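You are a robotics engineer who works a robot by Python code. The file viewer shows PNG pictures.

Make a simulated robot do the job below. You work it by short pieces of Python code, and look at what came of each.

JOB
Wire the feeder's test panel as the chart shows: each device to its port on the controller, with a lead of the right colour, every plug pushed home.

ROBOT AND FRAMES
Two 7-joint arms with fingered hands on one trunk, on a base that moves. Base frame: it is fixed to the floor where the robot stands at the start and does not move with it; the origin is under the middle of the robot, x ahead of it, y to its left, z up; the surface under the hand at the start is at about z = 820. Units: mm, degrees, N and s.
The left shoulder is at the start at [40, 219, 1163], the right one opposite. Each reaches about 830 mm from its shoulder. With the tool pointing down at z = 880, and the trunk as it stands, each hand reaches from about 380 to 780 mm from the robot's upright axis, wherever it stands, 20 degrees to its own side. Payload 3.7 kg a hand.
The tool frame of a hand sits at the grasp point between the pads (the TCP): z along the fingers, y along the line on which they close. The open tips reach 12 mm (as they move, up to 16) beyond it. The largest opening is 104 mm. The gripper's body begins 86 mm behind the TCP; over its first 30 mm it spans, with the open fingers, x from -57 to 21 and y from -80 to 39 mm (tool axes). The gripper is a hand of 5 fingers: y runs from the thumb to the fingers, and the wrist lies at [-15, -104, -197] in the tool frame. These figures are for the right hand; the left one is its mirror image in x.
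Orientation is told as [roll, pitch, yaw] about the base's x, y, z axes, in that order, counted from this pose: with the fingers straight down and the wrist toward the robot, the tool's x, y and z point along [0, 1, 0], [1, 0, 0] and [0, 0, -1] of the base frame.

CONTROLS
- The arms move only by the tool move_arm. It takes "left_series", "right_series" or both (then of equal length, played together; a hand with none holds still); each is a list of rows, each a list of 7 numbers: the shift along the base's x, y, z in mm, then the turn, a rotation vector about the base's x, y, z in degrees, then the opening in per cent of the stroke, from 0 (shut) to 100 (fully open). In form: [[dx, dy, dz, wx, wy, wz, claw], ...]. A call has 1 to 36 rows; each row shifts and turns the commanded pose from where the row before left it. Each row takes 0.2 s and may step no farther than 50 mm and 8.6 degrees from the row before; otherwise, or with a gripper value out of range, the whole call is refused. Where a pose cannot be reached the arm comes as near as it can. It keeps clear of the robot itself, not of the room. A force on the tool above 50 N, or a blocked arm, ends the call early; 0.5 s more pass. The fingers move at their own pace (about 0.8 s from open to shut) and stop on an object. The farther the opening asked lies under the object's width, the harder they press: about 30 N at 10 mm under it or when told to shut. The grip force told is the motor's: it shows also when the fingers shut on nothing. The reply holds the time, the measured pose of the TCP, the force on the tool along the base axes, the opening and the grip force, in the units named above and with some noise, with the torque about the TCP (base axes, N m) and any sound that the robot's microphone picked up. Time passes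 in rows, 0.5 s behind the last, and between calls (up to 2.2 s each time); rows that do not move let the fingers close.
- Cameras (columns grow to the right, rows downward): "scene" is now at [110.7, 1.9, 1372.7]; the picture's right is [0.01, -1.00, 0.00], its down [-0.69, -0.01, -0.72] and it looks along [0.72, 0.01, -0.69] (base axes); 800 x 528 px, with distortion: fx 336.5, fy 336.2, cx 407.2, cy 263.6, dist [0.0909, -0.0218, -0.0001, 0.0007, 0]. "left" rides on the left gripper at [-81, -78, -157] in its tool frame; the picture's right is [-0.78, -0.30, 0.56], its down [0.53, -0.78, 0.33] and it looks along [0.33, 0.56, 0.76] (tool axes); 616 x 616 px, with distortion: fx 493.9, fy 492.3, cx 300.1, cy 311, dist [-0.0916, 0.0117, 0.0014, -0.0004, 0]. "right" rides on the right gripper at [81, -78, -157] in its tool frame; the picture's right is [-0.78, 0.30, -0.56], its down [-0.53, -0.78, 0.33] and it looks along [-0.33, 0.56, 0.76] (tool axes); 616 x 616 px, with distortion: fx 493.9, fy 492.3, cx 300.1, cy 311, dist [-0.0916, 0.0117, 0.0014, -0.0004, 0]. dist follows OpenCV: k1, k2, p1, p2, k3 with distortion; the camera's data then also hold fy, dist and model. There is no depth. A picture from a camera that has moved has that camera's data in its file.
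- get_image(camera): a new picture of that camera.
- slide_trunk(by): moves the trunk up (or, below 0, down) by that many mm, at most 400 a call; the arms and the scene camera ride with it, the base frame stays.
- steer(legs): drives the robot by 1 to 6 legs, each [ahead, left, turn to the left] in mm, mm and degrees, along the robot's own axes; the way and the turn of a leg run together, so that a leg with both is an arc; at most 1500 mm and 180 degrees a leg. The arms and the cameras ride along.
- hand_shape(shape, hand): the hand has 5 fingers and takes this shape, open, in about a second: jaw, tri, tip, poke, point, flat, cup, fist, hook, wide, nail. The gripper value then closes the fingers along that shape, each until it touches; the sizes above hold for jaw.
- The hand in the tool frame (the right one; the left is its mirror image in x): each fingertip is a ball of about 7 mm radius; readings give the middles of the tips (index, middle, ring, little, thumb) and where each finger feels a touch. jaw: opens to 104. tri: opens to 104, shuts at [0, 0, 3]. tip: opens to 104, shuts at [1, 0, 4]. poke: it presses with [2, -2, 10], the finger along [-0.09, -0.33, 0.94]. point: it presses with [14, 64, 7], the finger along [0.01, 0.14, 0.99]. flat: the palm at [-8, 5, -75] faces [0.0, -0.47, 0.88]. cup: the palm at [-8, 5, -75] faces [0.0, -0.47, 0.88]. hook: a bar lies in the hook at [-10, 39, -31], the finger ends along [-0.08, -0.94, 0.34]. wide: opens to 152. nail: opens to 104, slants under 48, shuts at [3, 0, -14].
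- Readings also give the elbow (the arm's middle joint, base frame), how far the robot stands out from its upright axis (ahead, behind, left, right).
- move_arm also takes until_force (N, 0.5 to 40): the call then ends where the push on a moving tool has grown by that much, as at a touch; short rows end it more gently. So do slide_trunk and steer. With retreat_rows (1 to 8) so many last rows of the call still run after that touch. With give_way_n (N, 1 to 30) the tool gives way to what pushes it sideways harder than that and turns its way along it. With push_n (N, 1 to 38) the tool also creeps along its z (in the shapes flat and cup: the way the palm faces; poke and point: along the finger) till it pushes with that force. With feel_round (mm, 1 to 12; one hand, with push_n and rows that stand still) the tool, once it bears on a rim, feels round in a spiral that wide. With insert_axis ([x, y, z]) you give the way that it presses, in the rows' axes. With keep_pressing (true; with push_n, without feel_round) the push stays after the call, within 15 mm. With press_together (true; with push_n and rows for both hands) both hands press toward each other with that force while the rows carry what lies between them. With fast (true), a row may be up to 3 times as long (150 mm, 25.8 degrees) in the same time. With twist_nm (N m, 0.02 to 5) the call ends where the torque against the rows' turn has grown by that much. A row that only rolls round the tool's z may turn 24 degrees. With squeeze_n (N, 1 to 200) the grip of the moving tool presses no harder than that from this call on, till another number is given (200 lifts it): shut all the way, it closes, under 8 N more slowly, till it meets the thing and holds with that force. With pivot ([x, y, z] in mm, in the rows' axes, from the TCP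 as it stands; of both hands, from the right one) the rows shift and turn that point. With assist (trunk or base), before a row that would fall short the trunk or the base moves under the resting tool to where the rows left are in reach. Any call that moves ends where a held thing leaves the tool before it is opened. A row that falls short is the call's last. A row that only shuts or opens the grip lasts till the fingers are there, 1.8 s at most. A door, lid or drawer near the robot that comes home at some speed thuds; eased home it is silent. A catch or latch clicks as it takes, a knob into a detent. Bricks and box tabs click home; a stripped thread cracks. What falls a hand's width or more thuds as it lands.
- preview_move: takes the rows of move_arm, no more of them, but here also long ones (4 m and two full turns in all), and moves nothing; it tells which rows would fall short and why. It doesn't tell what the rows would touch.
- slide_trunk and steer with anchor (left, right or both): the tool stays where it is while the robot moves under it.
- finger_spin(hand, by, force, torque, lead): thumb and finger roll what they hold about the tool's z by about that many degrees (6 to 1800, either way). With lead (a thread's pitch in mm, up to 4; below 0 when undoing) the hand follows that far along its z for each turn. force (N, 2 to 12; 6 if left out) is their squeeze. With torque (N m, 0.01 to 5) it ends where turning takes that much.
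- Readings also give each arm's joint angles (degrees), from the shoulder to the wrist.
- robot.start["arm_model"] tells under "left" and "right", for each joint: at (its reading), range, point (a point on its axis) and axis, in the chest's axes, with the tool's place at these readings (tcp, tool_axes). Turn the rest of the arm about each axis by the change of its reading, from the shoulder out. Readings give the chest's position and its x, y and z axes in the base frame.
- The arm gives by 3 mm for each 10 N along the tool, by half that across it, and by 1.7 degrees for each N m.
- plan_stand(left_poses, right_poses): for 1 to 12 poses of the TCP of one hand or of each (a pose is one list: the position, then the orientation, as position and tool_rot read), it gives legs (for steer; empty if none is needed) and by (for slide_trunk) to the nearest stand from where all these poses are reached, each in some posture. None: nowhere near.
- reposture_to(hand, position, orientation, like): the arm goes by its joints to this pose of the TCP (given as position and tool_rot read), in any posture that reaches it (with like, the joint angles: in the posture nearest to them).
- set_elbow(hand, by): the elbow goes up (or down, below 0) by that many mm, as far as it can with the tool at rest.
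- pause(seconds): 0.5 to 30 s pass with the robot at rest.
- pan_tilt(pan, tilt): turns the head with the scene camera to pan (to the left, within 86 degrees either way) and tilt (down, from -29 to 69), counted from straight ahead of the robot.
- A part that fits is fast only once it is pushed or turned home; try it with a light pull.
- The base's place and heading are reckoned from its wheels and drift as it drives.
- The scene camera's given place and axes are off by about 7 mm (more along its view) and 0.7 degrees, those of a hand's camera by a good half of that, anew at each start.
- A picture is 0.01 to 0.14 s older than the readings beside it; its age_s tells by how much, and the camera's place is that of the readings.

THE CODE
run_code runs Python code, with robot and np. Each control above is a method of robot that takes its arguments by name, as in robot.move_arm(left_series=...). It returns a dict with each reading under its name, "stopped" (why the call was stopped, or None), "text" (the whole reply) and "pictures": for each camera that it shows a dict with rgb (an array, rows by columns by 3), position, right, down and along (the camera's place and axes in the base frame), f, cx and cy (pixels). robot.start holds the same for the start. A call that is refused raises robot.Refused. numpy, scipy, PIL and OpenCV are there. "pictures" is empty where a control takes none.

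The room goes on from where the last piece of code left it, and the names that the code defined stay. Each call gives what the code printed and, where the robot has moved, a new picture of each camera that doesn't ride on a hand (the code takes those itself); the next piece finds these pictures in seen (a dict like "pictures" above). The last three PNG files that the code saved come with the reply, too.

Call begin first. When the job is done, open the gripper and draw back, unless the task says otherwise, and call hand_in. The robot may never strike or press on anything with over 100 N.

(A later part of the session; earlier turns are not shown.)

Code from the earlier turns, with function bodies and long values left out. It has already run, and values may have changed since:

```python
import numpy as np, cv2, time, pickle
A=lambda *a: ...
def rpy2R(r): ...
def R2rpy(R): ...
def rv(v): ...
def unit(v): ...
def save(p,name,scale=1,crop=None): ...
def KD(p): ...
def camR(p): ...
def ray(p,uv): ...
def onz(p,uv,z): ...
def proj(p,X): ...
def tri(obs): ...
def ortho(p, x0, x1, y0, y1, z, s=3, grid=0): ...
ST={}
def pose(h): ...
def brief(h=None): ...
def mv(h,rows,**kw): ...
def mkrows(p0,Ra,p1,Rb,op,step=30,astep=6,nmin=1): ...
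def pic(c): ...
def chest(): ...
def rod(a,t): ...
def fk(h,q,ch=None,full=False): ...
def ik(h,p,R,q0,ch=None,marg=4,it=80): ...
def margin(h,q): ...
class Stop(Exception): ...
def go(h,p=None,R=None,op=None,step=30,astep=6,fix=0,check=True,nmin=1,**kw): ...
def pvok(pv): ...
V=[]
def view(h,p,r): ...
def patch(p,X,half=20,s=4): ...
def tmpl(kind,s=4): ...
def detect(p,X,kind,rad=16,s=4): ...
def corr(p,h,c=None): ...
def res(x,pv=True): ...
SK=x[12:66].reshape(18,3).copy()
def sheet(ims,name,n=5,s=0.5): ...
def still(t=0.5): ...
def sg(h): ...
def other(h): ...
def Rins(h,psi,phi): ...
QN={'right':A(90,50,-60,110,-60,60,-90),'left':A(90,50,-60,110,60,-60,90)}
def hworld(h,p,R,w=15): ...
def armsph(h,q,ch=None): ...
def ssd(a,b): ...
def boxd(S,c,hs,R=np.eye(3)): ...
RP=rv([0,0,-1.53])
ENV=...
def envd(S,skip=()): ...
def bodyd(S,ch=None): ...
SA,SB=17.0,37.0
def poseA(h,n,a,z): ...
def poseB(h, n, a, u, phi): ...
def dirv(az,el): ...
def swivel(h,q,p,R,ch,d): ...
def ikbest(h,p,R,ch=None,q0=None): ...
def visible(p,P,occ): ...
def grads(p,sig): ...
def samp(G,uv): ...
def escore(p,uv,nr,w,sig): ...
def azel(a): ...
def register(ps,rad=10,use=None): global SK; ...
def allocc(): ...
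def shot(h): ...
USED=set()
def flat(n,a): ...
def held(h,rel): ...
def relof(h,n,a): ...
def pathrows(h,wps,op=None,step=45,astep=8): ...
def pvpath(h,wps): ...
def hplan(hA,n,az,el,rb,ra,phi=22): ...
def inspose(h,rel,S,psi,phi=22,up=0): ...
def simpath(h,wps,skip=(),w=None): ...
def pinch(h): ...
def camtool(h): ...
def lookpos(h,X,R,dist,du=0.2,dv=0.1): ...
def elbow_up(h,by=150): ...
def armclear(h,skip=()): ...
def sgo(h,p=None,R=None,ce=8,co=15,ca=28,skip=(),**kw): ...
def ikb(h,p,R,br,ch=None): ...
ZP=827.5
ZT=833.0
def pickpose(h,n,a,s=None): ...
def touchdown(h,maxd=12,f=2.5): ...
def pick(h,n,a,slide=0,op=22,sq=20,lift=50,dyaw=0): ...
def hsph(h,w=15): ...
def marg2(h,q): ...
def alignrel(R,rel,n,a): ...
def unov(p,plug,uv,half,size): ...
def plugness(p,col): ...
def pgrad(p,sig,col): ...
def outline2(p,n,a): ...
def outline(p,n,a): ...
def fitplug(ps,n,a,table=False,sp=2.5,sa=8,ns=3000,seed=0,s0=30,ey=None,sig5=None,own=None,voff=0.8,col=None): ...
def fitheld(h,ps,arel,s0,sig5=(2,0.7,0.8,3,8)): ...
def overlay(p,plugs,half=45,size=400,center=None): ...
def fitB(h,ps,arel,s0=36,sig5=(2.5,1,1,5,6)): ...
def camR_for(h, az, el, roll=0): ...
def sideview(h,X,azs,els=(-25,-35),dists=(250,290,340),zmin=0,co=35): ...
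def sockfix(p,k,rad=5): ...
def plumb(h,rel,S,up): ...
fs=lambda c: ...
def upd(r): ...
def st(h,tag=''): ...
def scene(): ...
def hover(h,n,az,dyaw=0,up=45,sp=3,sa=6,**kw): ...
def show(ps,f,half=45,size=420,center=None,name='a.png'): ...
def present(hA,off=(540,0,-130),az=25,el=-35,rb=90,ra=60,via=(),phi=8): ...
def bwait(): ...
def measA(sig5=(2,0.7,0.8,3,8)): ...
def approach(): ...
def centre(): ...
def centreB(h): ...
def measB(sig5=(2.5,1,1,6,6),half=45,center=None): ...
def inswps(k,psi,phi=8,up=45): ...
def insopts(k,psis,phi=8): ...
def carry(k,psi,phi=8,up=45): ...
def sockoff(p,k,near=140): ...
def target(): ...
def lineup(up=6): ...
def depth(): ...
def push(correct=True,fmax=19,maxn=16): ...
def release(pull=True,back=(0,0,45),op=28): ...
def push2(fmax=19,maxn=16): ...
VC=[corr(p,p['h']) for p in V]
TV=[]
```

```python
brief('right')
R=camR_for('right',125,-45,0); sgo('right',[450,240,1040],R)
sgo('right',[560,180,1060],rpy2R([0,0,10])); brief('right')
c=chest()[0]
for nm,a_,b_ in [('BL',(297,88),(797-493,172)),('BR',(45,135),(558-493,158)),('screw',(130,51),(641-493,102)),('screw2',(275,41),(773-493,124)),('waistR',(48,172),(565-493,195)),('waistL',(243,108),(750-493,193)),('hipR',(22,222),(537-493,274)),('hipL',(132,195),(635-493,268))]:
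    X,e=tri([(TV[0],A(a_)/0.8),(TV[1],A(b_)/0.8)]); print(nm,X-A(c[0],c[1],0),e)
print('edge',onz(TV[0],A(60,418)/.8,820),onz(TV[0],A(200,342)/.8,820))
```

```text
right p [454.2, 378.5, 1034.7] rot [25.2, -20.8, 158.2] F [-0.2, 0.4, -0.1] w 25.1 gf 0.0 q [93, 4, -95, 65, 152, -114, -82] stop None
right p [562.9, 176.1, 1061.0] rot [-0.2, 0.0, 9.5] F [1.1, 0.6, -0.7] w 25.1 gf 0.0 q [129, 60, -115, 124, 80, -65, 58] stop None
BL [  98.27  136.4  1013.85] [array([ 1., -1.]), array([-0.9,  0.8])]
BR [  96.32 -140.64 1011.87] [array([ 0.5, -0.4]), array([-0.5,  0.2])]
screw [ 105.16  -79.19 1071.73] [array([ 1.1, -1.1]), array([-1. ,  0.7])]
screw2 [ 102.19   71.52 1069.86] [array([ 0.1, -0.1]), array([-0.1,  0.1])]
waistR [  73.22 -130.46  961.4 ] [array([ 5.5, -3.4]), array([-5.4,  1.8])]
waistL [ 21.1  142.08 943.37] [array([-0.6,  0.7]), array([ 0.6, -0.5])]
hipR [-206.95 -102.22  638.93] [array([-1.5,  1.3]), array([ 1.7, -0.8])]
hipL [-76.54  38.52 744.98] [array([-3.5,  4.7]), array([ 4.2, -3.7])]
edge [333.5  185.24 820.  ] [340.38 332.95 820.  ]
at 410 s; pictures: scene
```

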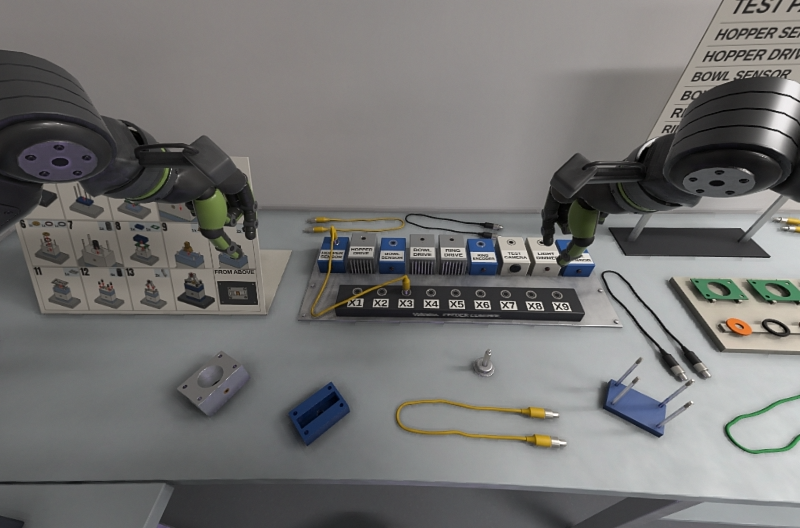

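```python
lib21=r'''
ENV['card']=(A(703,862,953),A(5,205,152),rv([0,np.degrees(np.arctan2(152,255)),0]))
ENV['sup1']=(A(735,860,850),A(72,140,30),np.eye(3)); ENV['sup2']=(A(735,860,915),A(42,140,40),np.eye(3))
ENV['wall']=(A(1080,0,1000),A(100,2000,1000),RP)
def updenv():
    for k in USED: ENV['plug%d'%k]=(SK[k]+A(0,0,25),A(7,7,25),np.eye(3))
def bodyd(S,ch=None):
    c,R=ch if ch is not None else chest()
    return min(boxd(S,c+R@A(0,0,-50),A(105,145,170),R).min(),boxd(S,c+R@A(40,0,190),A(100,100,90),R).min())
def tiltpick(h,n,a,th=0,s=None,dyaw=0,flip=False):
    # th>0: hand leans over the nose side
    z=A(0,0,-1); x=-a*sg(h)*(-1 if flip else 1); y=np.cross(z,x); R=np.array([x,y,z]).T
    R=rv([0,0,dyaw])@rv(np.cross(a,z)*th)@R@rv([0.5,0,0])
    c=n-a*(SA if s is None else s); c[2]=ZT-3.5
    return c-R[:,2]*3.5+R[:,1]*0.6,R
def bestq(h,p,R,ch):
    q,e=ik(h,p,R,QN[h],ch,it=50)
    if e>1: return q,-100-e
    sc=lambda q: min(margin(h,q)*3,(q[3]-12)*2,envd(armsph(h,q,ch))[0],bodyd(armsph(h,q,ch)[:7],ch))
    best=(sc(q),q)
    for d in (12,-12):
        qq=q
        for i in range(8):
            qq,e=swivel(h,qq,p,R,ch,d)
            if e>1: break
            s=sc(qq)
            if s>best[0]: best=(s,qq)
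            elif s<best[0]-20: break
    return best[1],best[0]
'''
open('lib21.py','w').write(lib21); exec(lib21); updenv()
def search(n,az,stands,hands=('left','right'),ths=(-40,-25,0,20,35),top=8,dyaws=(0,)):
    a=dirv(az,0); out=[]
    for h in hands:
      for flip in (False,True):
        for th in ths:
          for dy in dyaws:
            p,R=tiltpick(h,n,a,th,flip=flip,dyaw=dy)
            if R[0,1]<-0.3: continue
            S=hworld(h,p,R,22); e=envd(S,('table',)); et=(S[[2,3,4,5]+list(range(8,len(S))),2]-S[[2,3,4,5]+list(range(8,len(S))),3]).min()-820
            if e[0]<5 or et<6: continue
            for (x,y,hd,z) in stands:
                ch=(A(x,y,z),rv([0,0,hd])); q,m=bestq(h,p,R,ch)
                if m>0: out.append((min(m,e[0]*2),h,flip,th,dy,(x,y,hd,z),round(e[0]),e[1],round(et),round(m),envd(armsph(h,q,ch))[1],q.round().astype(int).tolist()))
    out.sort(key=lambda o:-o[0]-0.01*o[9])
    for o in out[:top]: print(round(o[0]),*o[1:])
stands=[(270,y,hd,z) for y in (300,380,460) for hd in (-30,0,30,50) for z in (1100,1162,1230)]
print('green'); search(A(911,783,ZP),-83,stands)
print('yellow'); search(A(893,628,ZP),90,stands)
print('black'); search(A(902,137,ZP),-102,stands)
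```

```text
green
31 right False 35 0 (270, 460, 50, 1100) 20 sup2 22 31 card [71, 47, -81, 81, 39, -48, 106]
28 right False 35 0 (270, 380, 50, 1100) 20 sup2 22 28 card [74, 32, -82, 61, 42, -46, 101]
28 right False 35 0 (270, 460, 50, 1162) 20 sup2 22 28 card [53, 41, -62, 75, 29, -47, 98]
24 right False 35 0 (270, 380, 50, 1162) 20 sup2 22 24 card [60, 26, -62, 54, 29, -44, 93]
22 right False 35 0 (270, 460, 50, 1230) 20 sup2 22 22 card [47, 36, -60, 65, 23, -38, 99]
22 right False 35 0 (270, 460, 30, 1100) 20 sup2 22 22 card [72, 12, -75, 52, 44, -44, 85]
17 right False 35 0 (270, 300, 50, 1100) 20 sup2 22 17 card [74, 7, -62, 24, 38, -40, 80]
16 right False 35 0 (270, 380, 50, 1230) 20 sup2 22 16 card [59, 21, -70, 40, 30, -32, 96]
yellow
18 right True -25 0 (270, 460, 50, 1230) 9 dev 24 87 plug0 [75, 65, -114, 98, 19, -45, 137]
18 right True -25 0 (270, 380, 50, 1230) 9 dev 24 86 plug0 [75, 52, -112, 88, 26, -47, 135]
18 right True -25 0 (270, 300, 50, 1230) 9 dev 24 85 plug0 [76, 38, -112, 73, 34, -47, 131]
18 right True -25 0 (270, 460, 30, 1230) 9 dev 24 85 plug0 [76, 36, -111, 80, 30, -41, 123]
18 right True -25 0 (270, 380, 30, 1230) 9 dev 24 84 plug0 [77, 21, -113, 66, 38, -40, 121]
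18 right True -25 0 (270, 460, 50, 1162) 9 dev 24 84 plug0 [85, 70, -114, 106, 29, -50, 127]
18 right True -25 0 (270, 300, 50, 1162) 9 dev 24 83 plug0 [85, 42, -113, 82, 40, -52, 127]
18 right True -25 0 (270, 380, 50, 1162) 9 dev 24 83 plug0 [85, 56, -113, 96, 34, -52, 128]
black
66 right False 0 0 (270, 460, 30, 1230) 33 dev 26 131 dev [63, 85, -100, 91, 39, -38, 84]
66 right False 0 0 (270, 460, 30, 1162) 33 dev 26 126 dev [0, 94, -29, 98, 49, -43, 76]
66 right False 0 0 (270, 380, 30, 1230) 33 dev 26 125 chart [48, 78, -78, 95, 35, -51, 87]
66 right False 0 0 (270, 460, 30, 1100) 33 dev 26 125 dev [3, 104, -30, 102, 59, -43, 73]
66 right False 0 0 (270, 380, 30, 1162) 33 dev 26 121 dev [78, 83, -102, 102, 43, -56, 82]
66 right False 0 0 (270, 460, 50, 1230) 33 dev 26 120 dev [36, 107, -100, 97, 11, -22, 130]
66 left True 0 0 (270, 300, -30, 1162) 33 dev 26 118 dev [83, 31, -104, 77, 50, -60, 81]
66 right False 0 0 (270, 380, 50, 1230) 33 dev 26 118 chart [51, 103, -103, 104, 25, -37, 113]
at 410 s; pictures: none, as the robot has not moved
```

```python
print('green'); search(A(911,783,ZP),-83,[(x,y,hd,z) for x in (235,250) for y in (440,470) for hd in (40,48) for z in (1130,1162)],hands=('right',),ths=(30,35,40,44),top=10,dyaws=(0,12))
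c=chest()[0]
for h,p,r in [('left',(340,230,1190),(0,0,-25)),('right',(360,-330,1130),(0,0,20))]:
    print(pvpath(h,[(A(p)+A(c[0],c[1],0),rpy2R(r))]))
```

```text
green
49 right False 40 12 (250, 470, 48, 1162) 29 wall 18 49 plug0 [88, 39, -129, 64, 40, -6, 127]
49 right False 40 12 (235, 470, 48, 1162) 29 wall 18 49 plug0 [88, 37, -130, 59, 68, -3, 101]
49 right False 35 12 (250, 470, 48, 1130) 31 wall 22 49 card [79, 44, -100, 68, 62, -26, 85]
48 right False 40 12 (250, 440, 48, 1162) 29 wall 18 48 plug0 [87, 33, -130, 57, 60, -5, 111]
48 right False 35 12 (250, 440, 48, 1130) 31 wall 22 48 card [80, 38, -101, 61, 66, -26, 82]
48 right False 35 12 (250, 470, 48, 1162) 31 wall 22 48 card [71, 43, -91, 64, 59, -25, 82]
47 right False 40 12 (235, 440, 48, 1162) 29 wall 18 47 plug0 [86, 31, -131, 52, 106, -4, 67]
47 right False 40 12 (250, 470, 48, 1130) 29 wall 18 47 plug0 [93, 40, -129, 68, 55, -9, 114]
47 right False 35 12 (250, 440, 48, 1162) 31 wall 22 47 card [72, 37, -92, 57, 62, -25, 78]
47 right False 40 12 (250, 470, 40, 1162) 29 wall 18 47 plug0 [86, 24, -130, 51, 108, -4, 62]
ok
ok
at 410 s; pictures: scene
```

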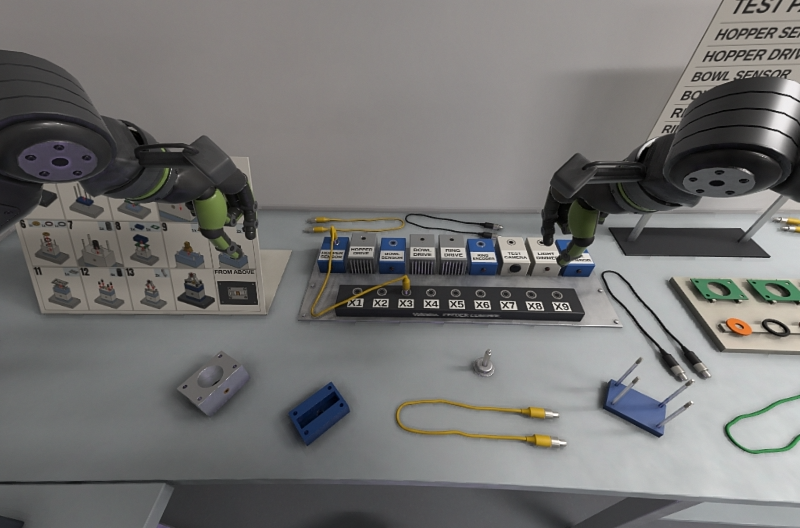

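```python
lib22=r'''
def basepose(): return A(ST['robot x, y, heading'])
def loc(p): c,R=chest(); return A(c[0],c[1],0)+rv([0,0,basepose()[2]])@A(p)
def locR(r): return rv([0,0,basepose()[2]])@rpy2R(r)
def drive(x,y,hd=None,turnfirst=True,**kw):
    b=basepose(); hd=b[2] if hd is None else hd; dh=hd-b[2]; legs=[]
    h=hd if turnfirst else b[2]; d=rv([0,0,-h])@A(x-b[0],y-b[1],0)
    if abs(dh)>0.7 and turnfirst: legs.append([0,0,dh])
    if np.linalg.norm(d)>3: legs.append([d[0],d[1],0])
    if abs(dh)>0.7 and not turnfirst: legs.append([0,0,dh])
    r=upd(robot.steer(legs=[[float(v) for v in l] for l in legs],**kw)); print('base',r['robot x, y, heading'],r['stopped'])
    if r['stopped']: raise Stop(r['stopped'])
def moveenv(T):
    for k,(c,hs,R) in list(ENV.items()):
        if k.startswith('plug'): continue
        c2=T(c); d=T(c+A(100,0,0))-c2; ENV[k]=(c2,hs,rv([0,0,np.degrees(np.arctan2(d[1],d[0]))])@R)
    updenv()
def rereg(ps,rad=14):
    T=register(ps,rad)
    if T is not None: moveenv(T)
    return T
'''
open('lib22.py','w').write(lib22); exec(lib22)
sgo('left',loc((340,230,1190)),locR((0,0,-25))); sgo('right',loc((360,-330,1130)),locR((0,0,20)))
drive(245,455,46)
upd(robot.pan_tilt(pan=-22,tilt=42)); brief()
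T=rereg([scene(),shot('right')])
save(shot('right'),'a.png')
```

```text
base [242.3, 457.8, 47.2] None
left p [309.3, 862.9, 1192.3] rot [0.1, 0.3, 22.2] F [-0.2, -0.5, 0.6] w 24.4 gf 0.0 q [95, 62, -40, 125, 101, -104, 40] stop None
right p [730.9, 498.5, 1129.3] rot [0.0, 0.2, 66.8] F [0.6, -0.2, -0.3] w 25.1 gf 0.1 q [142, 87, -107, 124, 100, -83, 20] stop None
reg 13 [-2.08  5.51  0.56] res 0.25 1.14
at 420 s; pictures: scene, a.png
```

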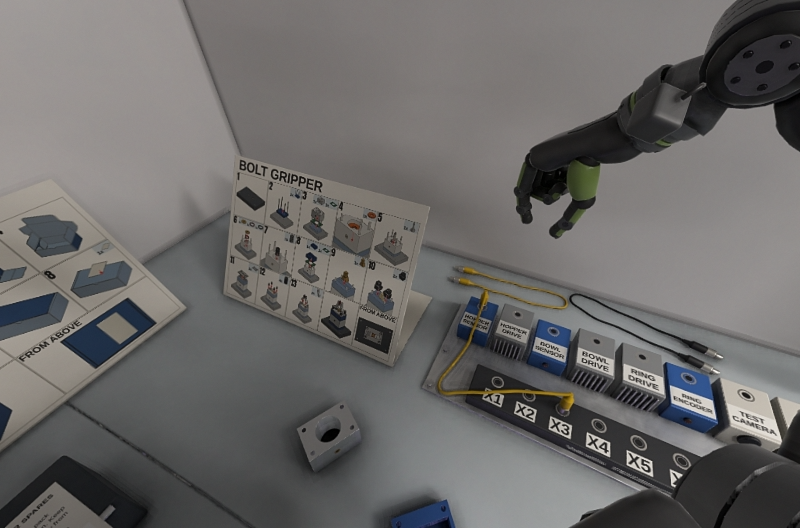

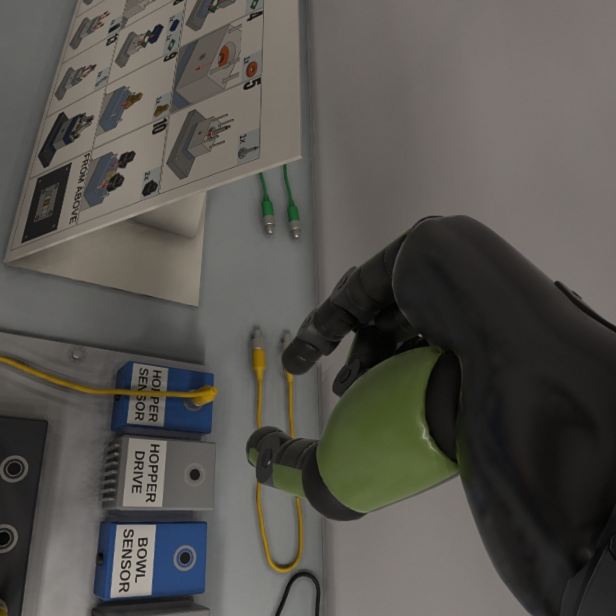

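```python
p=shot('right'); sc=scene()
print('corner',tri([(p,(301,157)),(sc,(431,206))]),'bottom',tri([(p,(5,263)),(sc,(393,367))]), ENV['card'][0])
print('noses',onz(p,(270,234),ZP),onz(p,(297,238),ZP),'tail',onz(p,(266,196),ZP),'table back edge',onz(p,(317,280),820),onz(p,(325,280),820))
COL='green'; n0=onz(p,(270,234),ZP); f=fitplug([p],n0,dirv(-83,0),table=True); print(f[0],azel(f[1]),f[2]); PL=f[:2]
pp,Rp=tiltpick('right',*PL,th=35,dyaw=10); print(pp,R2rpy(Rp))
W_=[(A(860,580,1000),Rp),(A(895,690,910),Rp),(pp+A(0,0,45),Rp),(pp,Rp)]
for i in range(1,5): print(simpath('right',W_[:i],skip=('table',)))
print(pvpath('right',W_))
```

```text
corner (array([ 772.22,  665.17, 1086.79]), [array([ 0.5, -0.5]), array([0.1, 0.3])]) bottom (array([623.9 , 668.94, 824.77]), [array([-0.3,  0.4]), array([-0.2, -0.2])]) [695.93 867.09 953.  ]
noses [904.2  782.51 827.5 ] [945.4  789.14 827.5 ] tail [898.55 838.49 827.5 ] table back edge [980.37 739.41 820.  ] [993.75 742.67 820.  ]
[902.21 783.85 827.5 ] [-85.8   0. ] 0.5011270326189481
[902.07 799.01 832.36] [35.    0.41 14.5 ]
((np.float64(75.84167695389797), 'wall'), (np.float64(160.57815661746076), 'wall'), np.float64(328.21764034953645))
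((np.float64(15.157351762566698), 'card'), (np.float64(113.6848039694772), 'card'), np.float64(328.21764034953645))
((np.float64(7.956683022340613), 'card'), (np.float64(17.770906804402486), 'card'), np.float64(328.2176402107711))
((np.float64(7.956683022340613), 'card'), (np.float64(17.770906804402486), 'card'), np.float64(328.21764000669856))
ok
at 420 s; pictures: scene
```

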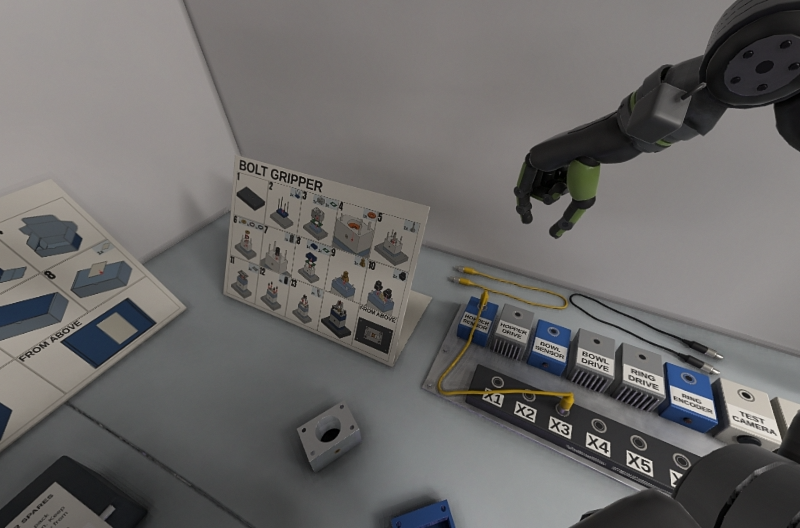

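```python
for th,dy in [(35,10),(38,14),(40,16)]:
    pp,Rp=tiltpick('right',*PL,th=th,dyaw=dy)
    W_=[(A(880,600,965),Rp),(A(903,680,880),Rp),(A(903,720,866),Rp),(pp+A(0,0,28),Rp),(pp,Rp)]
    print(th,dy,[(round(envd(hworld('right',p_,R_,22),('table',))[0]),envd(hworld('right',p_,R_,22),('table',))[1]) for p_,R_ in W_])
    print('  ',simpath('right',W_,skip=('table',)),pvpath('right',W_))
```

```text
35 10 [(56, 'wall'), (23, 'card'), (17, 'card'), (19, 'card'), (33, 'card')]
   ((np.float64(15.523297053483354), 'card'), (np.float64(23.070529073509874), 'card'), np.float64(328.2176400018339)) ok
38 14 [(51, 'wall'), (30, 'wall'), (24, 'card'), (27, 'card'), (33, 'wall')]
   ((np.float64(24.349154786338147), 'card'), (np.float64(39.88271701020793), 'card'), np.float64(328.2176399611145)) ok
40 16 [(49, 'wall'), (27, 'wall'), (28, 'wall'), (30, 'wall'), (30, 'wall')]
   ((np.float64(27.151548735767847), 'wall'), (np.float64(43.98760282171922), 'plug0'), np.float64(328.2176399567092)) ok
at 420 s; pictures: scene
```

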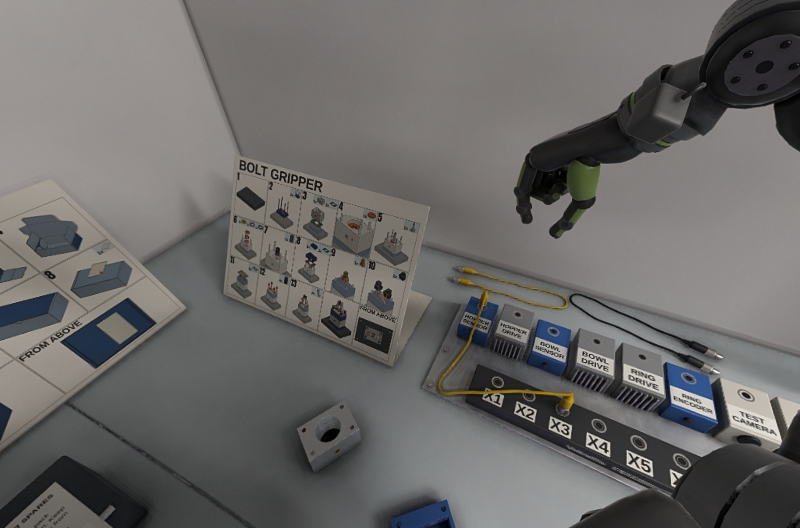

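```python
pp,Rp=tiltpick('right',*PL,th=38,dyaw=14)
W_=[(A(880,600,965),Rp),(A(903,680,880),Rp),(A(903,720,866),Rp),(pp+A(0,0,28),Rp)]
sgo('right',A(800,540,1060),Rp,op=22,step=20)
for w in W_[:3]:
    sgo('right',*w,step=15); print(ST['right_position'],armclear('right'),ST['right_elbow'],ST['right_wrist_force'])
print(simpath('right',W_[3:]+[(pp,Rp)],skip=('table',)))
save(shot('right'),'a.png',0.8)
```

```text
[878.6, 601.8, 963.4] (np.float64(132.4824400958687), 'wall') [710.7, 180.3, 1179.1] [0.5, -0.4, -0.3]
[902.7, 680.8, 880.0] (np.float64(102.75844238852079), 'plug0') [742.9, 274.6, 1157.0] [-0.1, 0.1, -0.9]
[904.9, 719.3, 865.0] (np.float64(73.5135096029062), 'plug0') [749.8, 314.8, 1140.8] [-0.5, -0.1, -0.7]
((np.float64(26.022953587454793), 'card'), (np.float64(41.731188606512234), 'card'), np.float64(328.18553600950634))
at 428 s; pictures: scene, a.png
```

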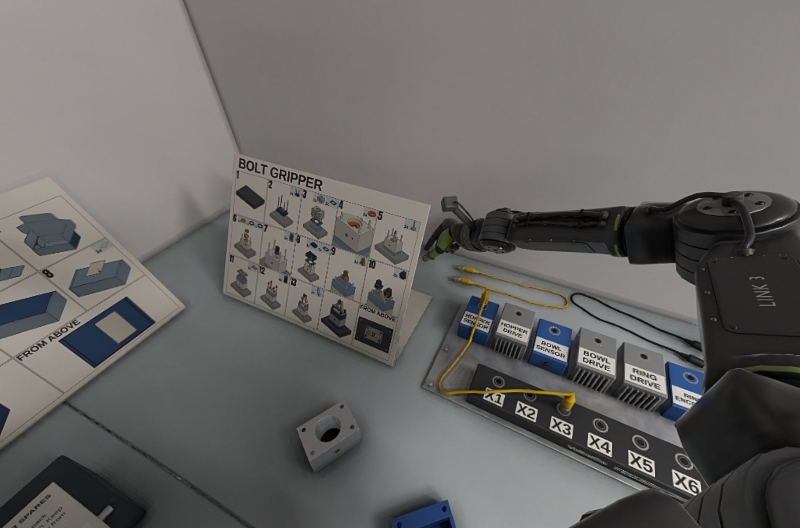

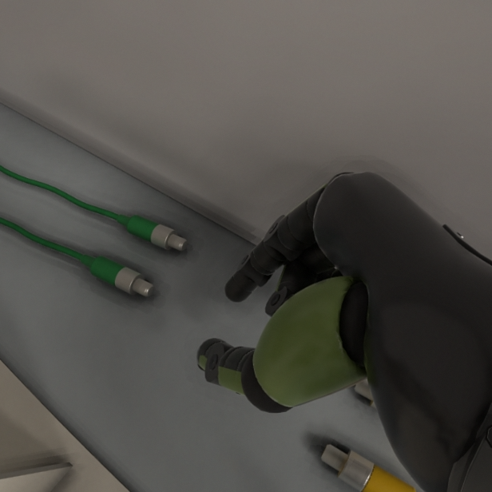

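```python
p1=shot('right'); f=fitplug([p1],*PL,table=True); print(f[0],azel(f[1]),f[2]); PL=f[:2]
pp,Rp=tiltpick('right',*PL,th=38,dyaw=12)
go('right',pp+A(0,-35,28),Rp,step=10,until_force=5); print(ST['stopped'],armclear('right'))
go('right',pp+A(0,0,24),Rp,step=10,until_force=5); print(ST['stopped'],armclear('right')); still()
p2=shot('right'); f=fitplug([p2],*PL,table=True,sp=1.5,sa=3); print(f[0],azel(f[1]),f[2]); PL=f[:2]
show([p1,p2],f,55)
```

```text
[904.76 786.3  827.5 ] [-82.   0.] 0.5956647771779742
None (np.float64(69.05274823296817), 'card')
None (np.float64(44.09896978512292), 'card')
[905.26 785.76 827.5 ] [-82.4   0. ] 0.6221600821013403
at 434 s; pictures: scene, a.png
```

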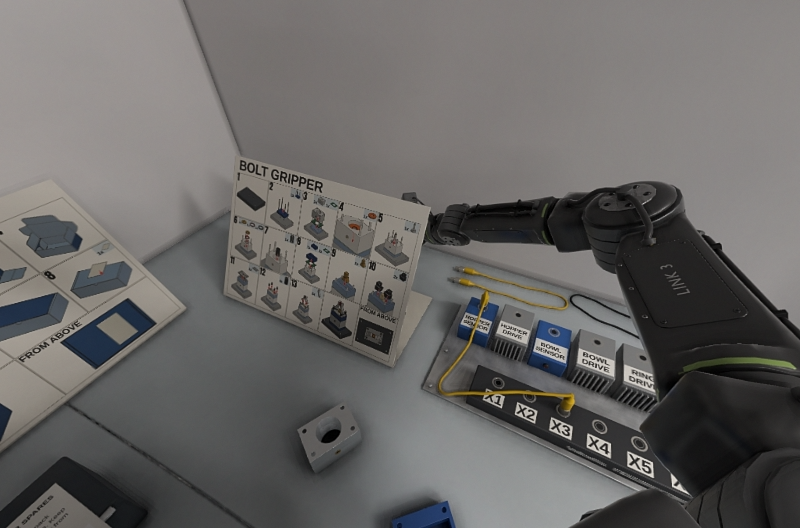

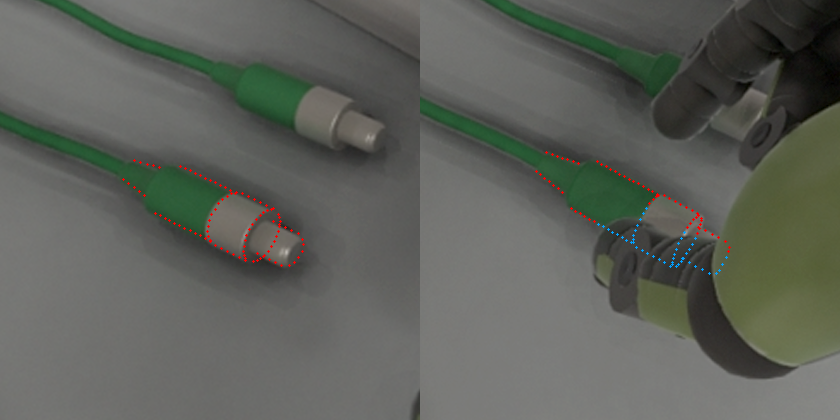

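```python
def pick2(h,pp,Rp,op=22,sq=16,lift=25,ztol=3.5):
    go(h,pp+A(0,0,5),Rp,op=op,step=5,until_force=4)
    t=touchdown(h,9); z=pose(h)[0][2]; print('touch',t,z,pp[2],ST.get(h+'_touch'))
    if not t or z>pp[2]+ztol: raise Stop('touchdown odd')
    mv(h,[[0,0,0,0,0,0,0]]*2,squeeze_n=sq); st(h)
    if ST[h+'_grip_width']<3: raise Stop('nothing held')
    r=mv(h,[[0,0,lift/5,0,0,0,0]]*5); st(h)
    if r['stopped']: raise Stop(r['stopped'])
pp,Rp=tiltpick('right',*PL,th=38,dyaw=12,s=19)
pick2('right',pp,Rp)
p1=shot('right')
go('right',A(903,720,866),Rp,step=10,until_force=6); st('right')
go('right',A(900,680,885),Rp,step=10,until_force=6); st('right')
sheet([p1,shot('right')],'a.png',2,0.7)
```

```text
touch True 833.7 832.2538066577127 [[-5.2, 18.5, 10.4], None, None, None, None]
 [903.2, 801.4, 831.0] [0.11, 0.03, 0.57] w 11.2 gf 7.0 [[0.7, 7.1, 5.0], [-0.3, -7.7, 2.0]] 
 [902.4, 803.9, 857.6] [-0.4, -0.3, 0.0] w 11.3 gf 7.6 [[0.7, 6.9, 3.0], [-0.1, -7.4, 2.1]] 
 [904.2, 719.9, 867.2] [0.3, 0.2, -0.9] w 11.3 gf 7.0 [[0.9, 6.8, 4.5], [0.5, -6.7, 2.0]] 
 [898.7, 679.0, 885.5] [0.8, 0.5, -0.3] w 9.7 gf 7.4 [[0.7, 7.7, 3.9], [-0.4, -6.6, 3.4]]
at 447 s; pictures: scene, a.png
```

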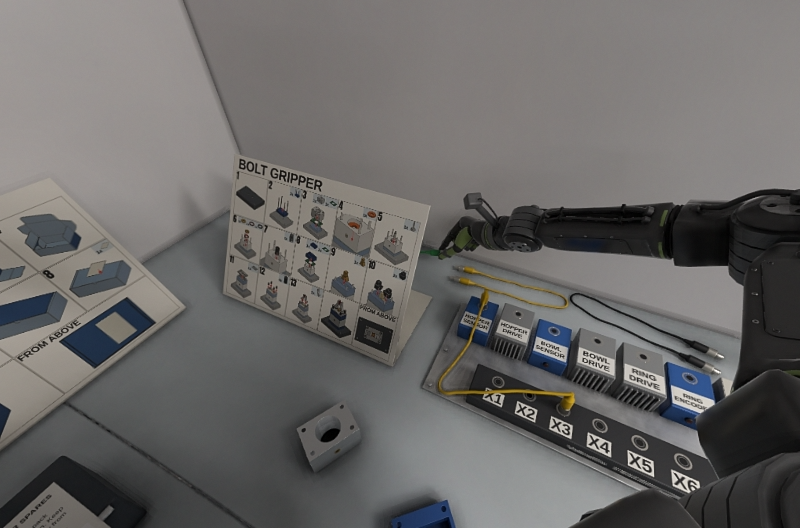

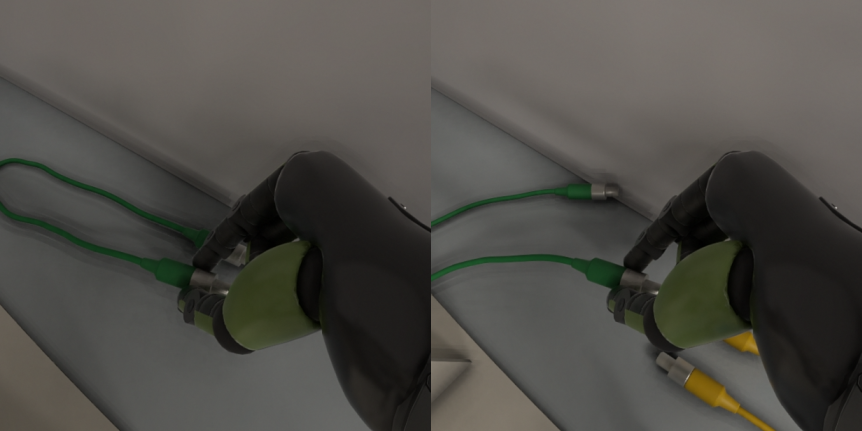

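```python
sgo('right',A(880,610,965),Rp,step=12); st('right')
sgo('right',A(850,600,1100),Rp,step=15); st('right'); p1=shot('right')
for r_ in [(38,0,16),(38,-25,25),(45,-35,30),(30,-45,40)]:
    print(r_,pvpath('right',[(A(830,620,1250),rpy2R(r_)),(A(820,620,1430),rpy2R(r_)),(A(640,610,1430),rpy2R(r_))]))
save(p1,'a.png',0.8)
```

```text
[881.0, 610.0, 963.0] [-0.3, 0.2, -0.3] w 10.1 gf 7.6 [[1.7, 7.2, 4.5], [-0.1, -7.1, 3.1]] 
 [850.3, 600.3, 1099.6] [-0.3, -0.6, 0.1] w 10.1 gf 7.0 [[0.8, 7.2, 3.8], [-0.4, -7.0, 3.3]] 
(38, 0, 16) ok
(38, -25, 25) ok
(45, -35, 30) ok
(30, -45, 40) ok
at 453 s; pictures: scene, a.png
```

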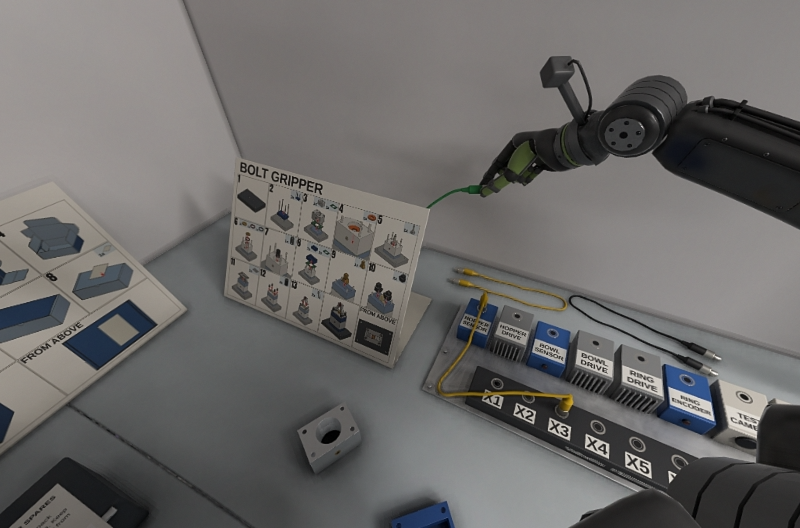

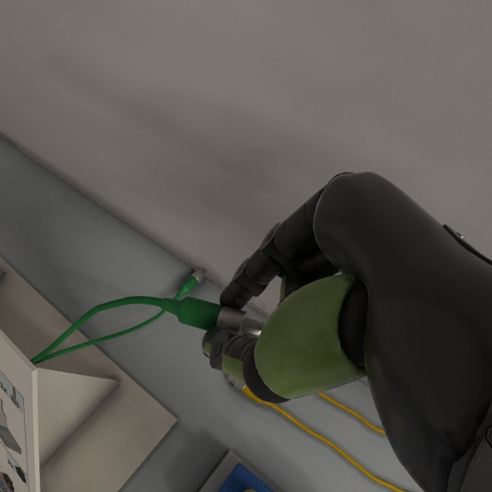

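```python
R=rpy2R((38,-20,22))
go('right',A(870,620,1250),R,step=12); st('right'); p1=shot('right')
go('right',A(870,600,1430),R,step=10); st('right'); still(1.5)
upd(robot.pan_tilt(pan=-22,tilt=25))
sheet([p1,shot('right')],'a.png',2,0.6)
```

```text
[869.5, 618.1, 1250.9] [-0.7, -0.3, 0.1] w 11.3 gf 6.7 [[0.5, 5.4, 3.6], [0.6, -8.0, 3.1]] 
 [869.1, 600.0, 1430.3] [1.3, 0.1, -1.7] w 9.3 gf 7.1 [[0.5, 5.2, 2.3], [1.6, -8.7, 2.6]]
at 465 s; pictures: scene, a.png
```

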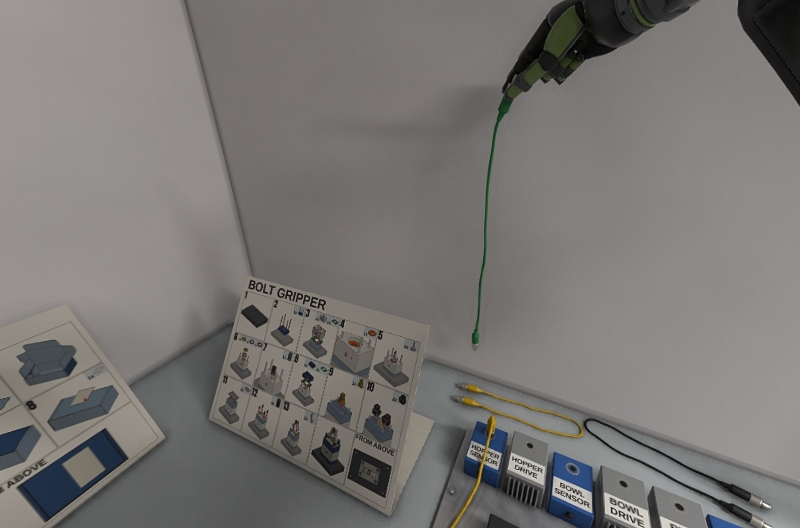

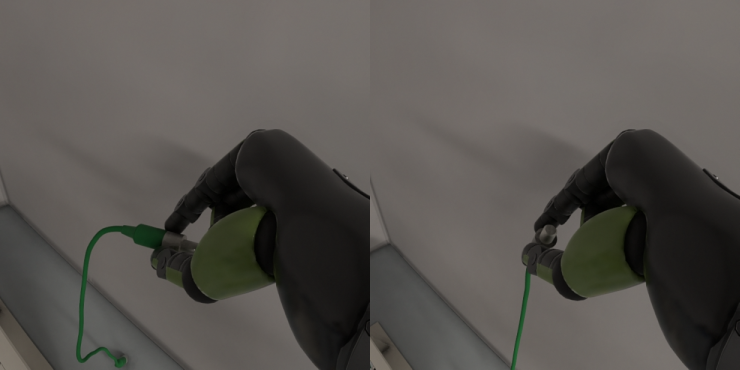

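```python
sc=scene(); d=ray(sc,(475,350)); o=sc['position']; t=np.linalg.lstsq(d[:2,None],A(870,610)-o[:2],rcond=None)[0][0]; print('lower tip',o+d*t)
R2=rpy2R((30,-30,45))
W_=[(A(700,610,1440),R2),(A(560,640,1430),rpy2R((30,-30,70))),(A(470,900,1400),rpy2R((30,-30,80))),(A(450,980,1340),rpy2R((30,-30,80))),(A(490,800,1100),rpy2R((30,-15,70))),(A(550,950,860),rpy2R((30,0,70)))]
for i in range(1,len(W_)+1): print(pvpath('right',W_[:i])[:80],simpath('right',W_[:i]))
```

```text
lower tip [870.14 609.26 982.71]
ok ((np.float64(89.29503294937174), 'wall'), (np.float64(179.28730789569238), 'wall'), np.float64(328.21765676232485))
ok ((np.float64(89.29503294937174), 'wall'), (np.float64(179.28730789569238), 'wall'), np.float64(280.92967349074473))
ok ((np.float64(89.29503294937174), 'wall'), (np.float64(179.28730789569238), 'wall'), np.float64(155.21937172257222))
ok ((np.float64(89.29503294937174), 'wall'), (np.float64(179.28730789569238), 'wall'), np.float64(128.63181670013935))
ok ((np.float64(89.29503294937174), 'wall'), (np.float64(179.28730789569238), 'wall'), np.float64(103.53294575812996))
ok ((np.float64(13.514586388121437), 'card'), (np.float64(51.15037709828873), 'card'), np.float64(103.53294575812996))
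at 470 s; pictures: scene
```

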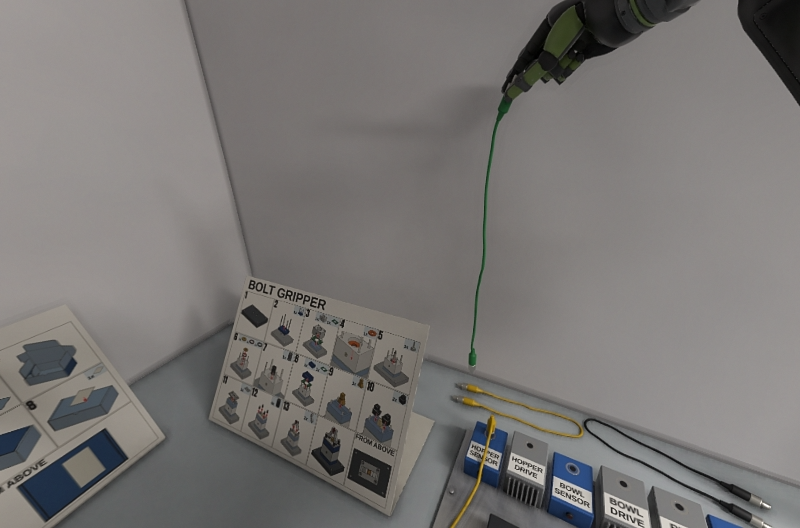

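```python
sgo('left',loc((300,330,1190)),locR((0,0,-10)))
go('right',A(700,590,1440),R2,step=12); st('right')
go('right',A(540,620,1430),rpy2R((30,-30,70)),step=12); st('right')
go('right',A(460,940,1390),rpy2R((30,-30,80)),step=14); st('right')
upd(robot.pan_tilt(pan=15,tilt=35)); still(2)
```

```text
[700.8, 589.3, 1437.9] [-0.2, -0.5, -1.0] w 8.1 gf 7.4 [[2.2, 5.5, 2.9], [1.1, -9.3, 2.5]] 
  >> heard thud, thud
Traceback (most recent call last):
  File "code87", line 4, in <module>
    go('right',A(540,620,1430),rpy2R((30,-30,70)),step=12); st('right')
    ~~^^^^^^^^^^^^^^^^^^^^^^^^^^^^^^^^^^^^^^^^^^^^^^^^^^^^
Stop: stopped in row 1 (right hand): the held thing left the tool; the commanded pose is now the measured one
at 481 s; pictures: scene
```

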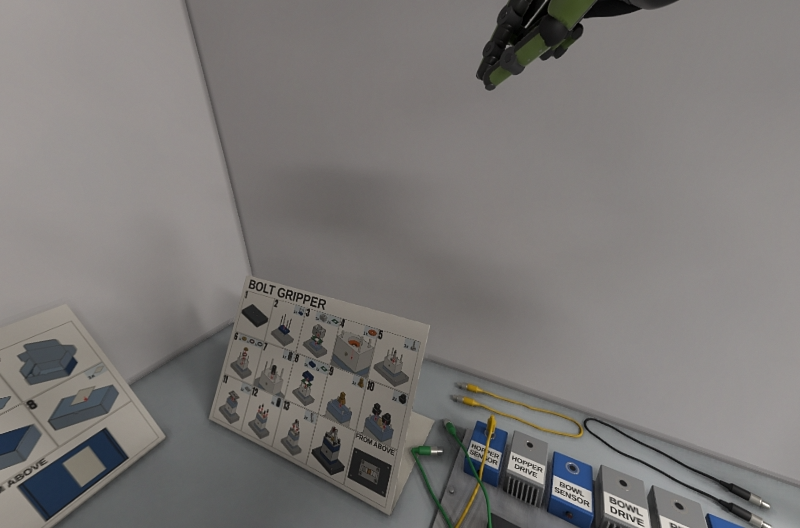

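```python
mv('right',[[0,0,0,0,0,0,22]]*2)
sgo('right',A(680,420,1200),rpy2R((20,-10,45)))
sgo('right',A(640,480,1020),rpy2R((20,0,45)))
upd(robot.pan_tilt(pan=-20,tilt=50)); sc=scene()
save(ortho(sc,480,960,380,760,ZP,2.2,20),'b.png'); save(shot('right'),'a.png')
```

```text
Traceback (most recent call last):
  File "code88", line 4, in <module>
    sgo('right',A(640,480,1020),rpy2R((20,0,45)))
    ~~~^^^^^^^^^^^^^^^^^^^^^^^^^^^^^^^^^^^^^^^^^^
Stop: preview 5 rows: short: row 3, 4, 5 (row 3: joint 4 at its end (1 is at the shoulder); short by 8.0 mm and 0.0 degrees; the last pose is in reach
at 485 s; pictures: scene
```

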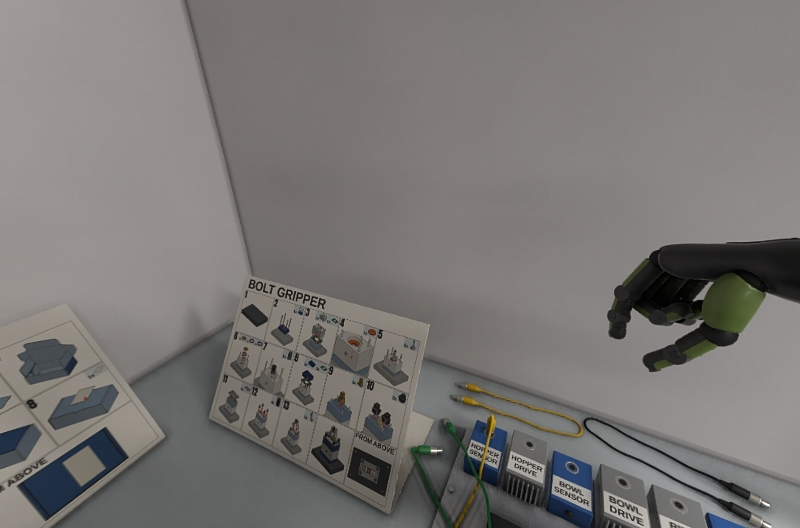

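```python
sgo('right',A(720,470,1060),rpy2R((10,0,70)))
upd(robot.pan_tilt(pan=-20,tilt=50)); sc=scene(); p=shot('right')
sheet([ortho(sc,480,960,400,720,ZP,1.6,20),ortho(p,480,960,400,720,ZP,1.6,20)],'b.png',2,1); save(p,'a.png')
```

```text
at 488 s; pictures: scene, b.png, a.png
```

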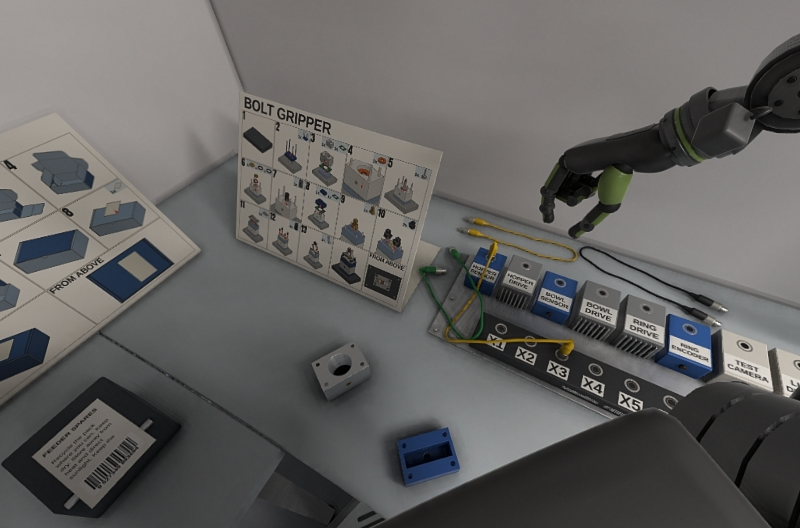

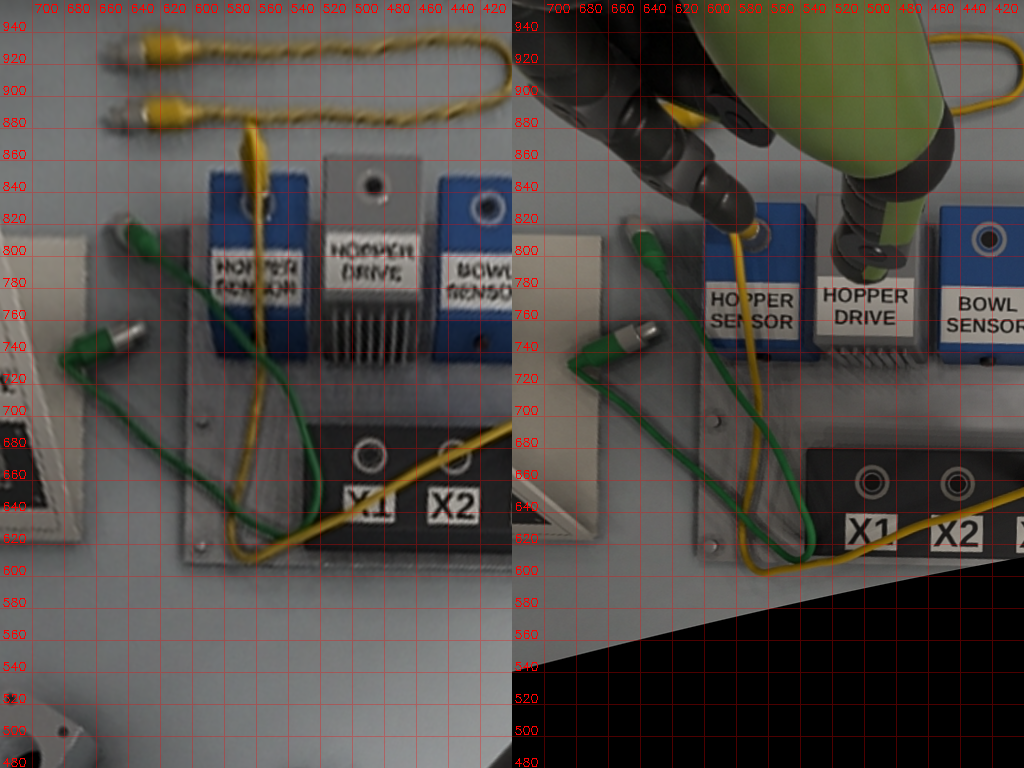

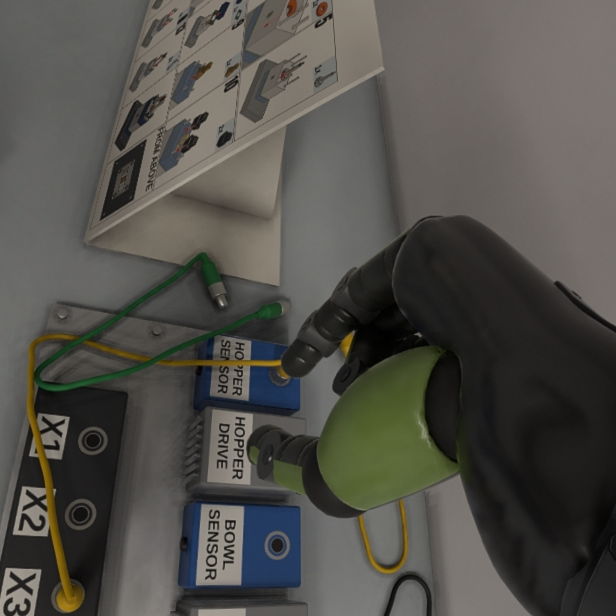

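```python
ENV['cardfoot']=(A(718,870,822),A(96,203,4),np.eye(3))
f=fitplug([p,sc],A(755,629,828),dirv(-66,-4),sig5=(3,3,1,5,5),s0=17); print(f[0],azel(f[1]),f[2]); show([p],f,60)
G2=f[:2]; a=unit([G2[1][0],G2[1][1],0])
for th in (0,8,15,22):
  for dy in (0,10):
    pp,Rp=tiltpick('right',G2[0],a,th=th,dyaw=dy)
    S=hworld('right',pp,Rp,22); q,m=bestq('right',pp,Rp,chest())
    print(th,dy,[(k,round(boxd(S,*ENV[k]).min())) for k in('card','dev','plug0','cardfoot','sup1')],'up40',round(boxd(S+A(0,0,40,0),*ENV['card']).min()),round(m),q.round(),pvpath('right',[(pp+A(0,-60,120),Rp),(pp,Rp)])[:60])
```

```text
[755.7  630.26 828.61] [-63.8  -2. ] 0.6266148106233049
0 0 [('card', 12), ('dev', 17), ('plug0', 37), ('cardfoot', 6), ('sup1', 51)] up40 7 84 [ 53.  52. -71. 114.  29. -82.  82.] ok
0 10 [('card', 17), ('dev', 22), ('plug0', 39), ('cardfoot', 3), ('sup1', 46)] up40 9 90 [  79.   56. -104.  114.   36.  -65.   87.] ok
8 0 [('card', 29), ('dev', 8), ('plug0', 23), ('cardfoot', 5), ('sup1', 57)] up40 23 86 [ 70.  58. -94. 115.  33. -67.  96.] ok
8 10 [('card', 35), ('dev', 14), ('plug0', 27), ('cardfoot', 3), ('sup1', 52)] up40 25 89 [  76.   60. -101.  114.   35.  -56.   88.] ok
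15 0 [('card', 41), ('dev', 2), ('plug0', 13), ('cardfoot', 5), ('sup1', 61)] up40 36 85 [ 66.  62. -91. 116.  31. -59.  98.] ok
15 10 [('card', 46), ('dev', 6), ('plug0', 18), ('cardfoot', 3), ('sup1', 56)] up40 38 91 [  80.   63. -107.  114.   35.  -46.   92.] ok
22 0 [('card', 44), ('dev', -5), ('plug0', 3), ('cardfoot', 5), ('sup1', 64)] up40 46 85 [  76.   65. -106.  116.   27.  -47.  109.] ok
22 10 [('card', 49), ('dev', 0), ('plug0', 5), ('cardfoot', 3), ('sup1', 58)] up40 52 94 [  83.   66. -113.  113.   33.  -35.   98.] ok
at 488 s; pictures: scene, a.png
```

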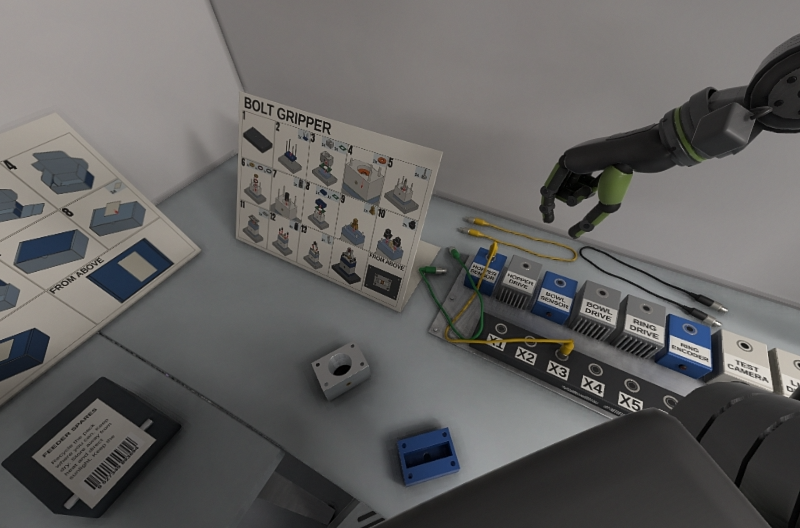

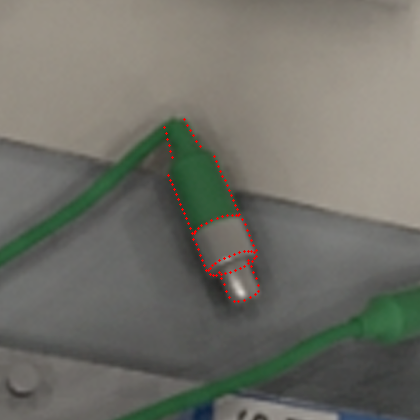

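```python
pp,Rp=tiltpick('right',G2[0],a,th=8)
sgo('right',pp+A(0,-55,130),Rp,op=22,step=15)
sgo('right',pp+A(0,-8,45),Rp,step=10,until_force=4); still()
p2=shot('right'); f=fitplug([p,p2],*G2,sig5=(1.5,1.5,1,3,3),s0=17,own='right'); print(f[0],azel(f[1]),f[2]); G2=f[:2]; a=unit([G2[1][0],G2[1][1],0])
pp,Rp=tiltpick('right',G2[0],a,th=8)
go('right',pp+A(0,0,20),Rp,step=8,until_force=4)
pick2('right',pp,Rp,sq=20,lift=25)
p3=shot('right'); f2=fitheld('right',[p3],A(-1,0,-.14),16); print(relof('right',*f2[:2]),f2[2])
sheet([overlay(p2,[f[:2]],55,420),overlay(p3,[f2[:2]],55,420)],'a.png',2,1)
```

```text
[756.23 629.71 828.94] [-64.8  -1.6] 0.6180683194972266
touch True 832.5 832.9606213026148 None
 [750.8, 642.8, 832.3] [-0.18, -0.17, 0.21] w 11.4 gf 20.0 [[-0.2, 8.0, 3.2], [-0.1, -6.3, 3.0]] 
 [750.5, 642.5, 859.6] [0.5, -0.4, -0.8] w 11.4 gf 20.2 [[0.7, 7.8, 3.1], [0.2, -6.7, 2.5]] 
(array([-12.72,   1.43,   0.01]), array([-0.98,  0.02, -0.19])) 0.5617314842863357
at 505 s; pictures: scene, a.png
```

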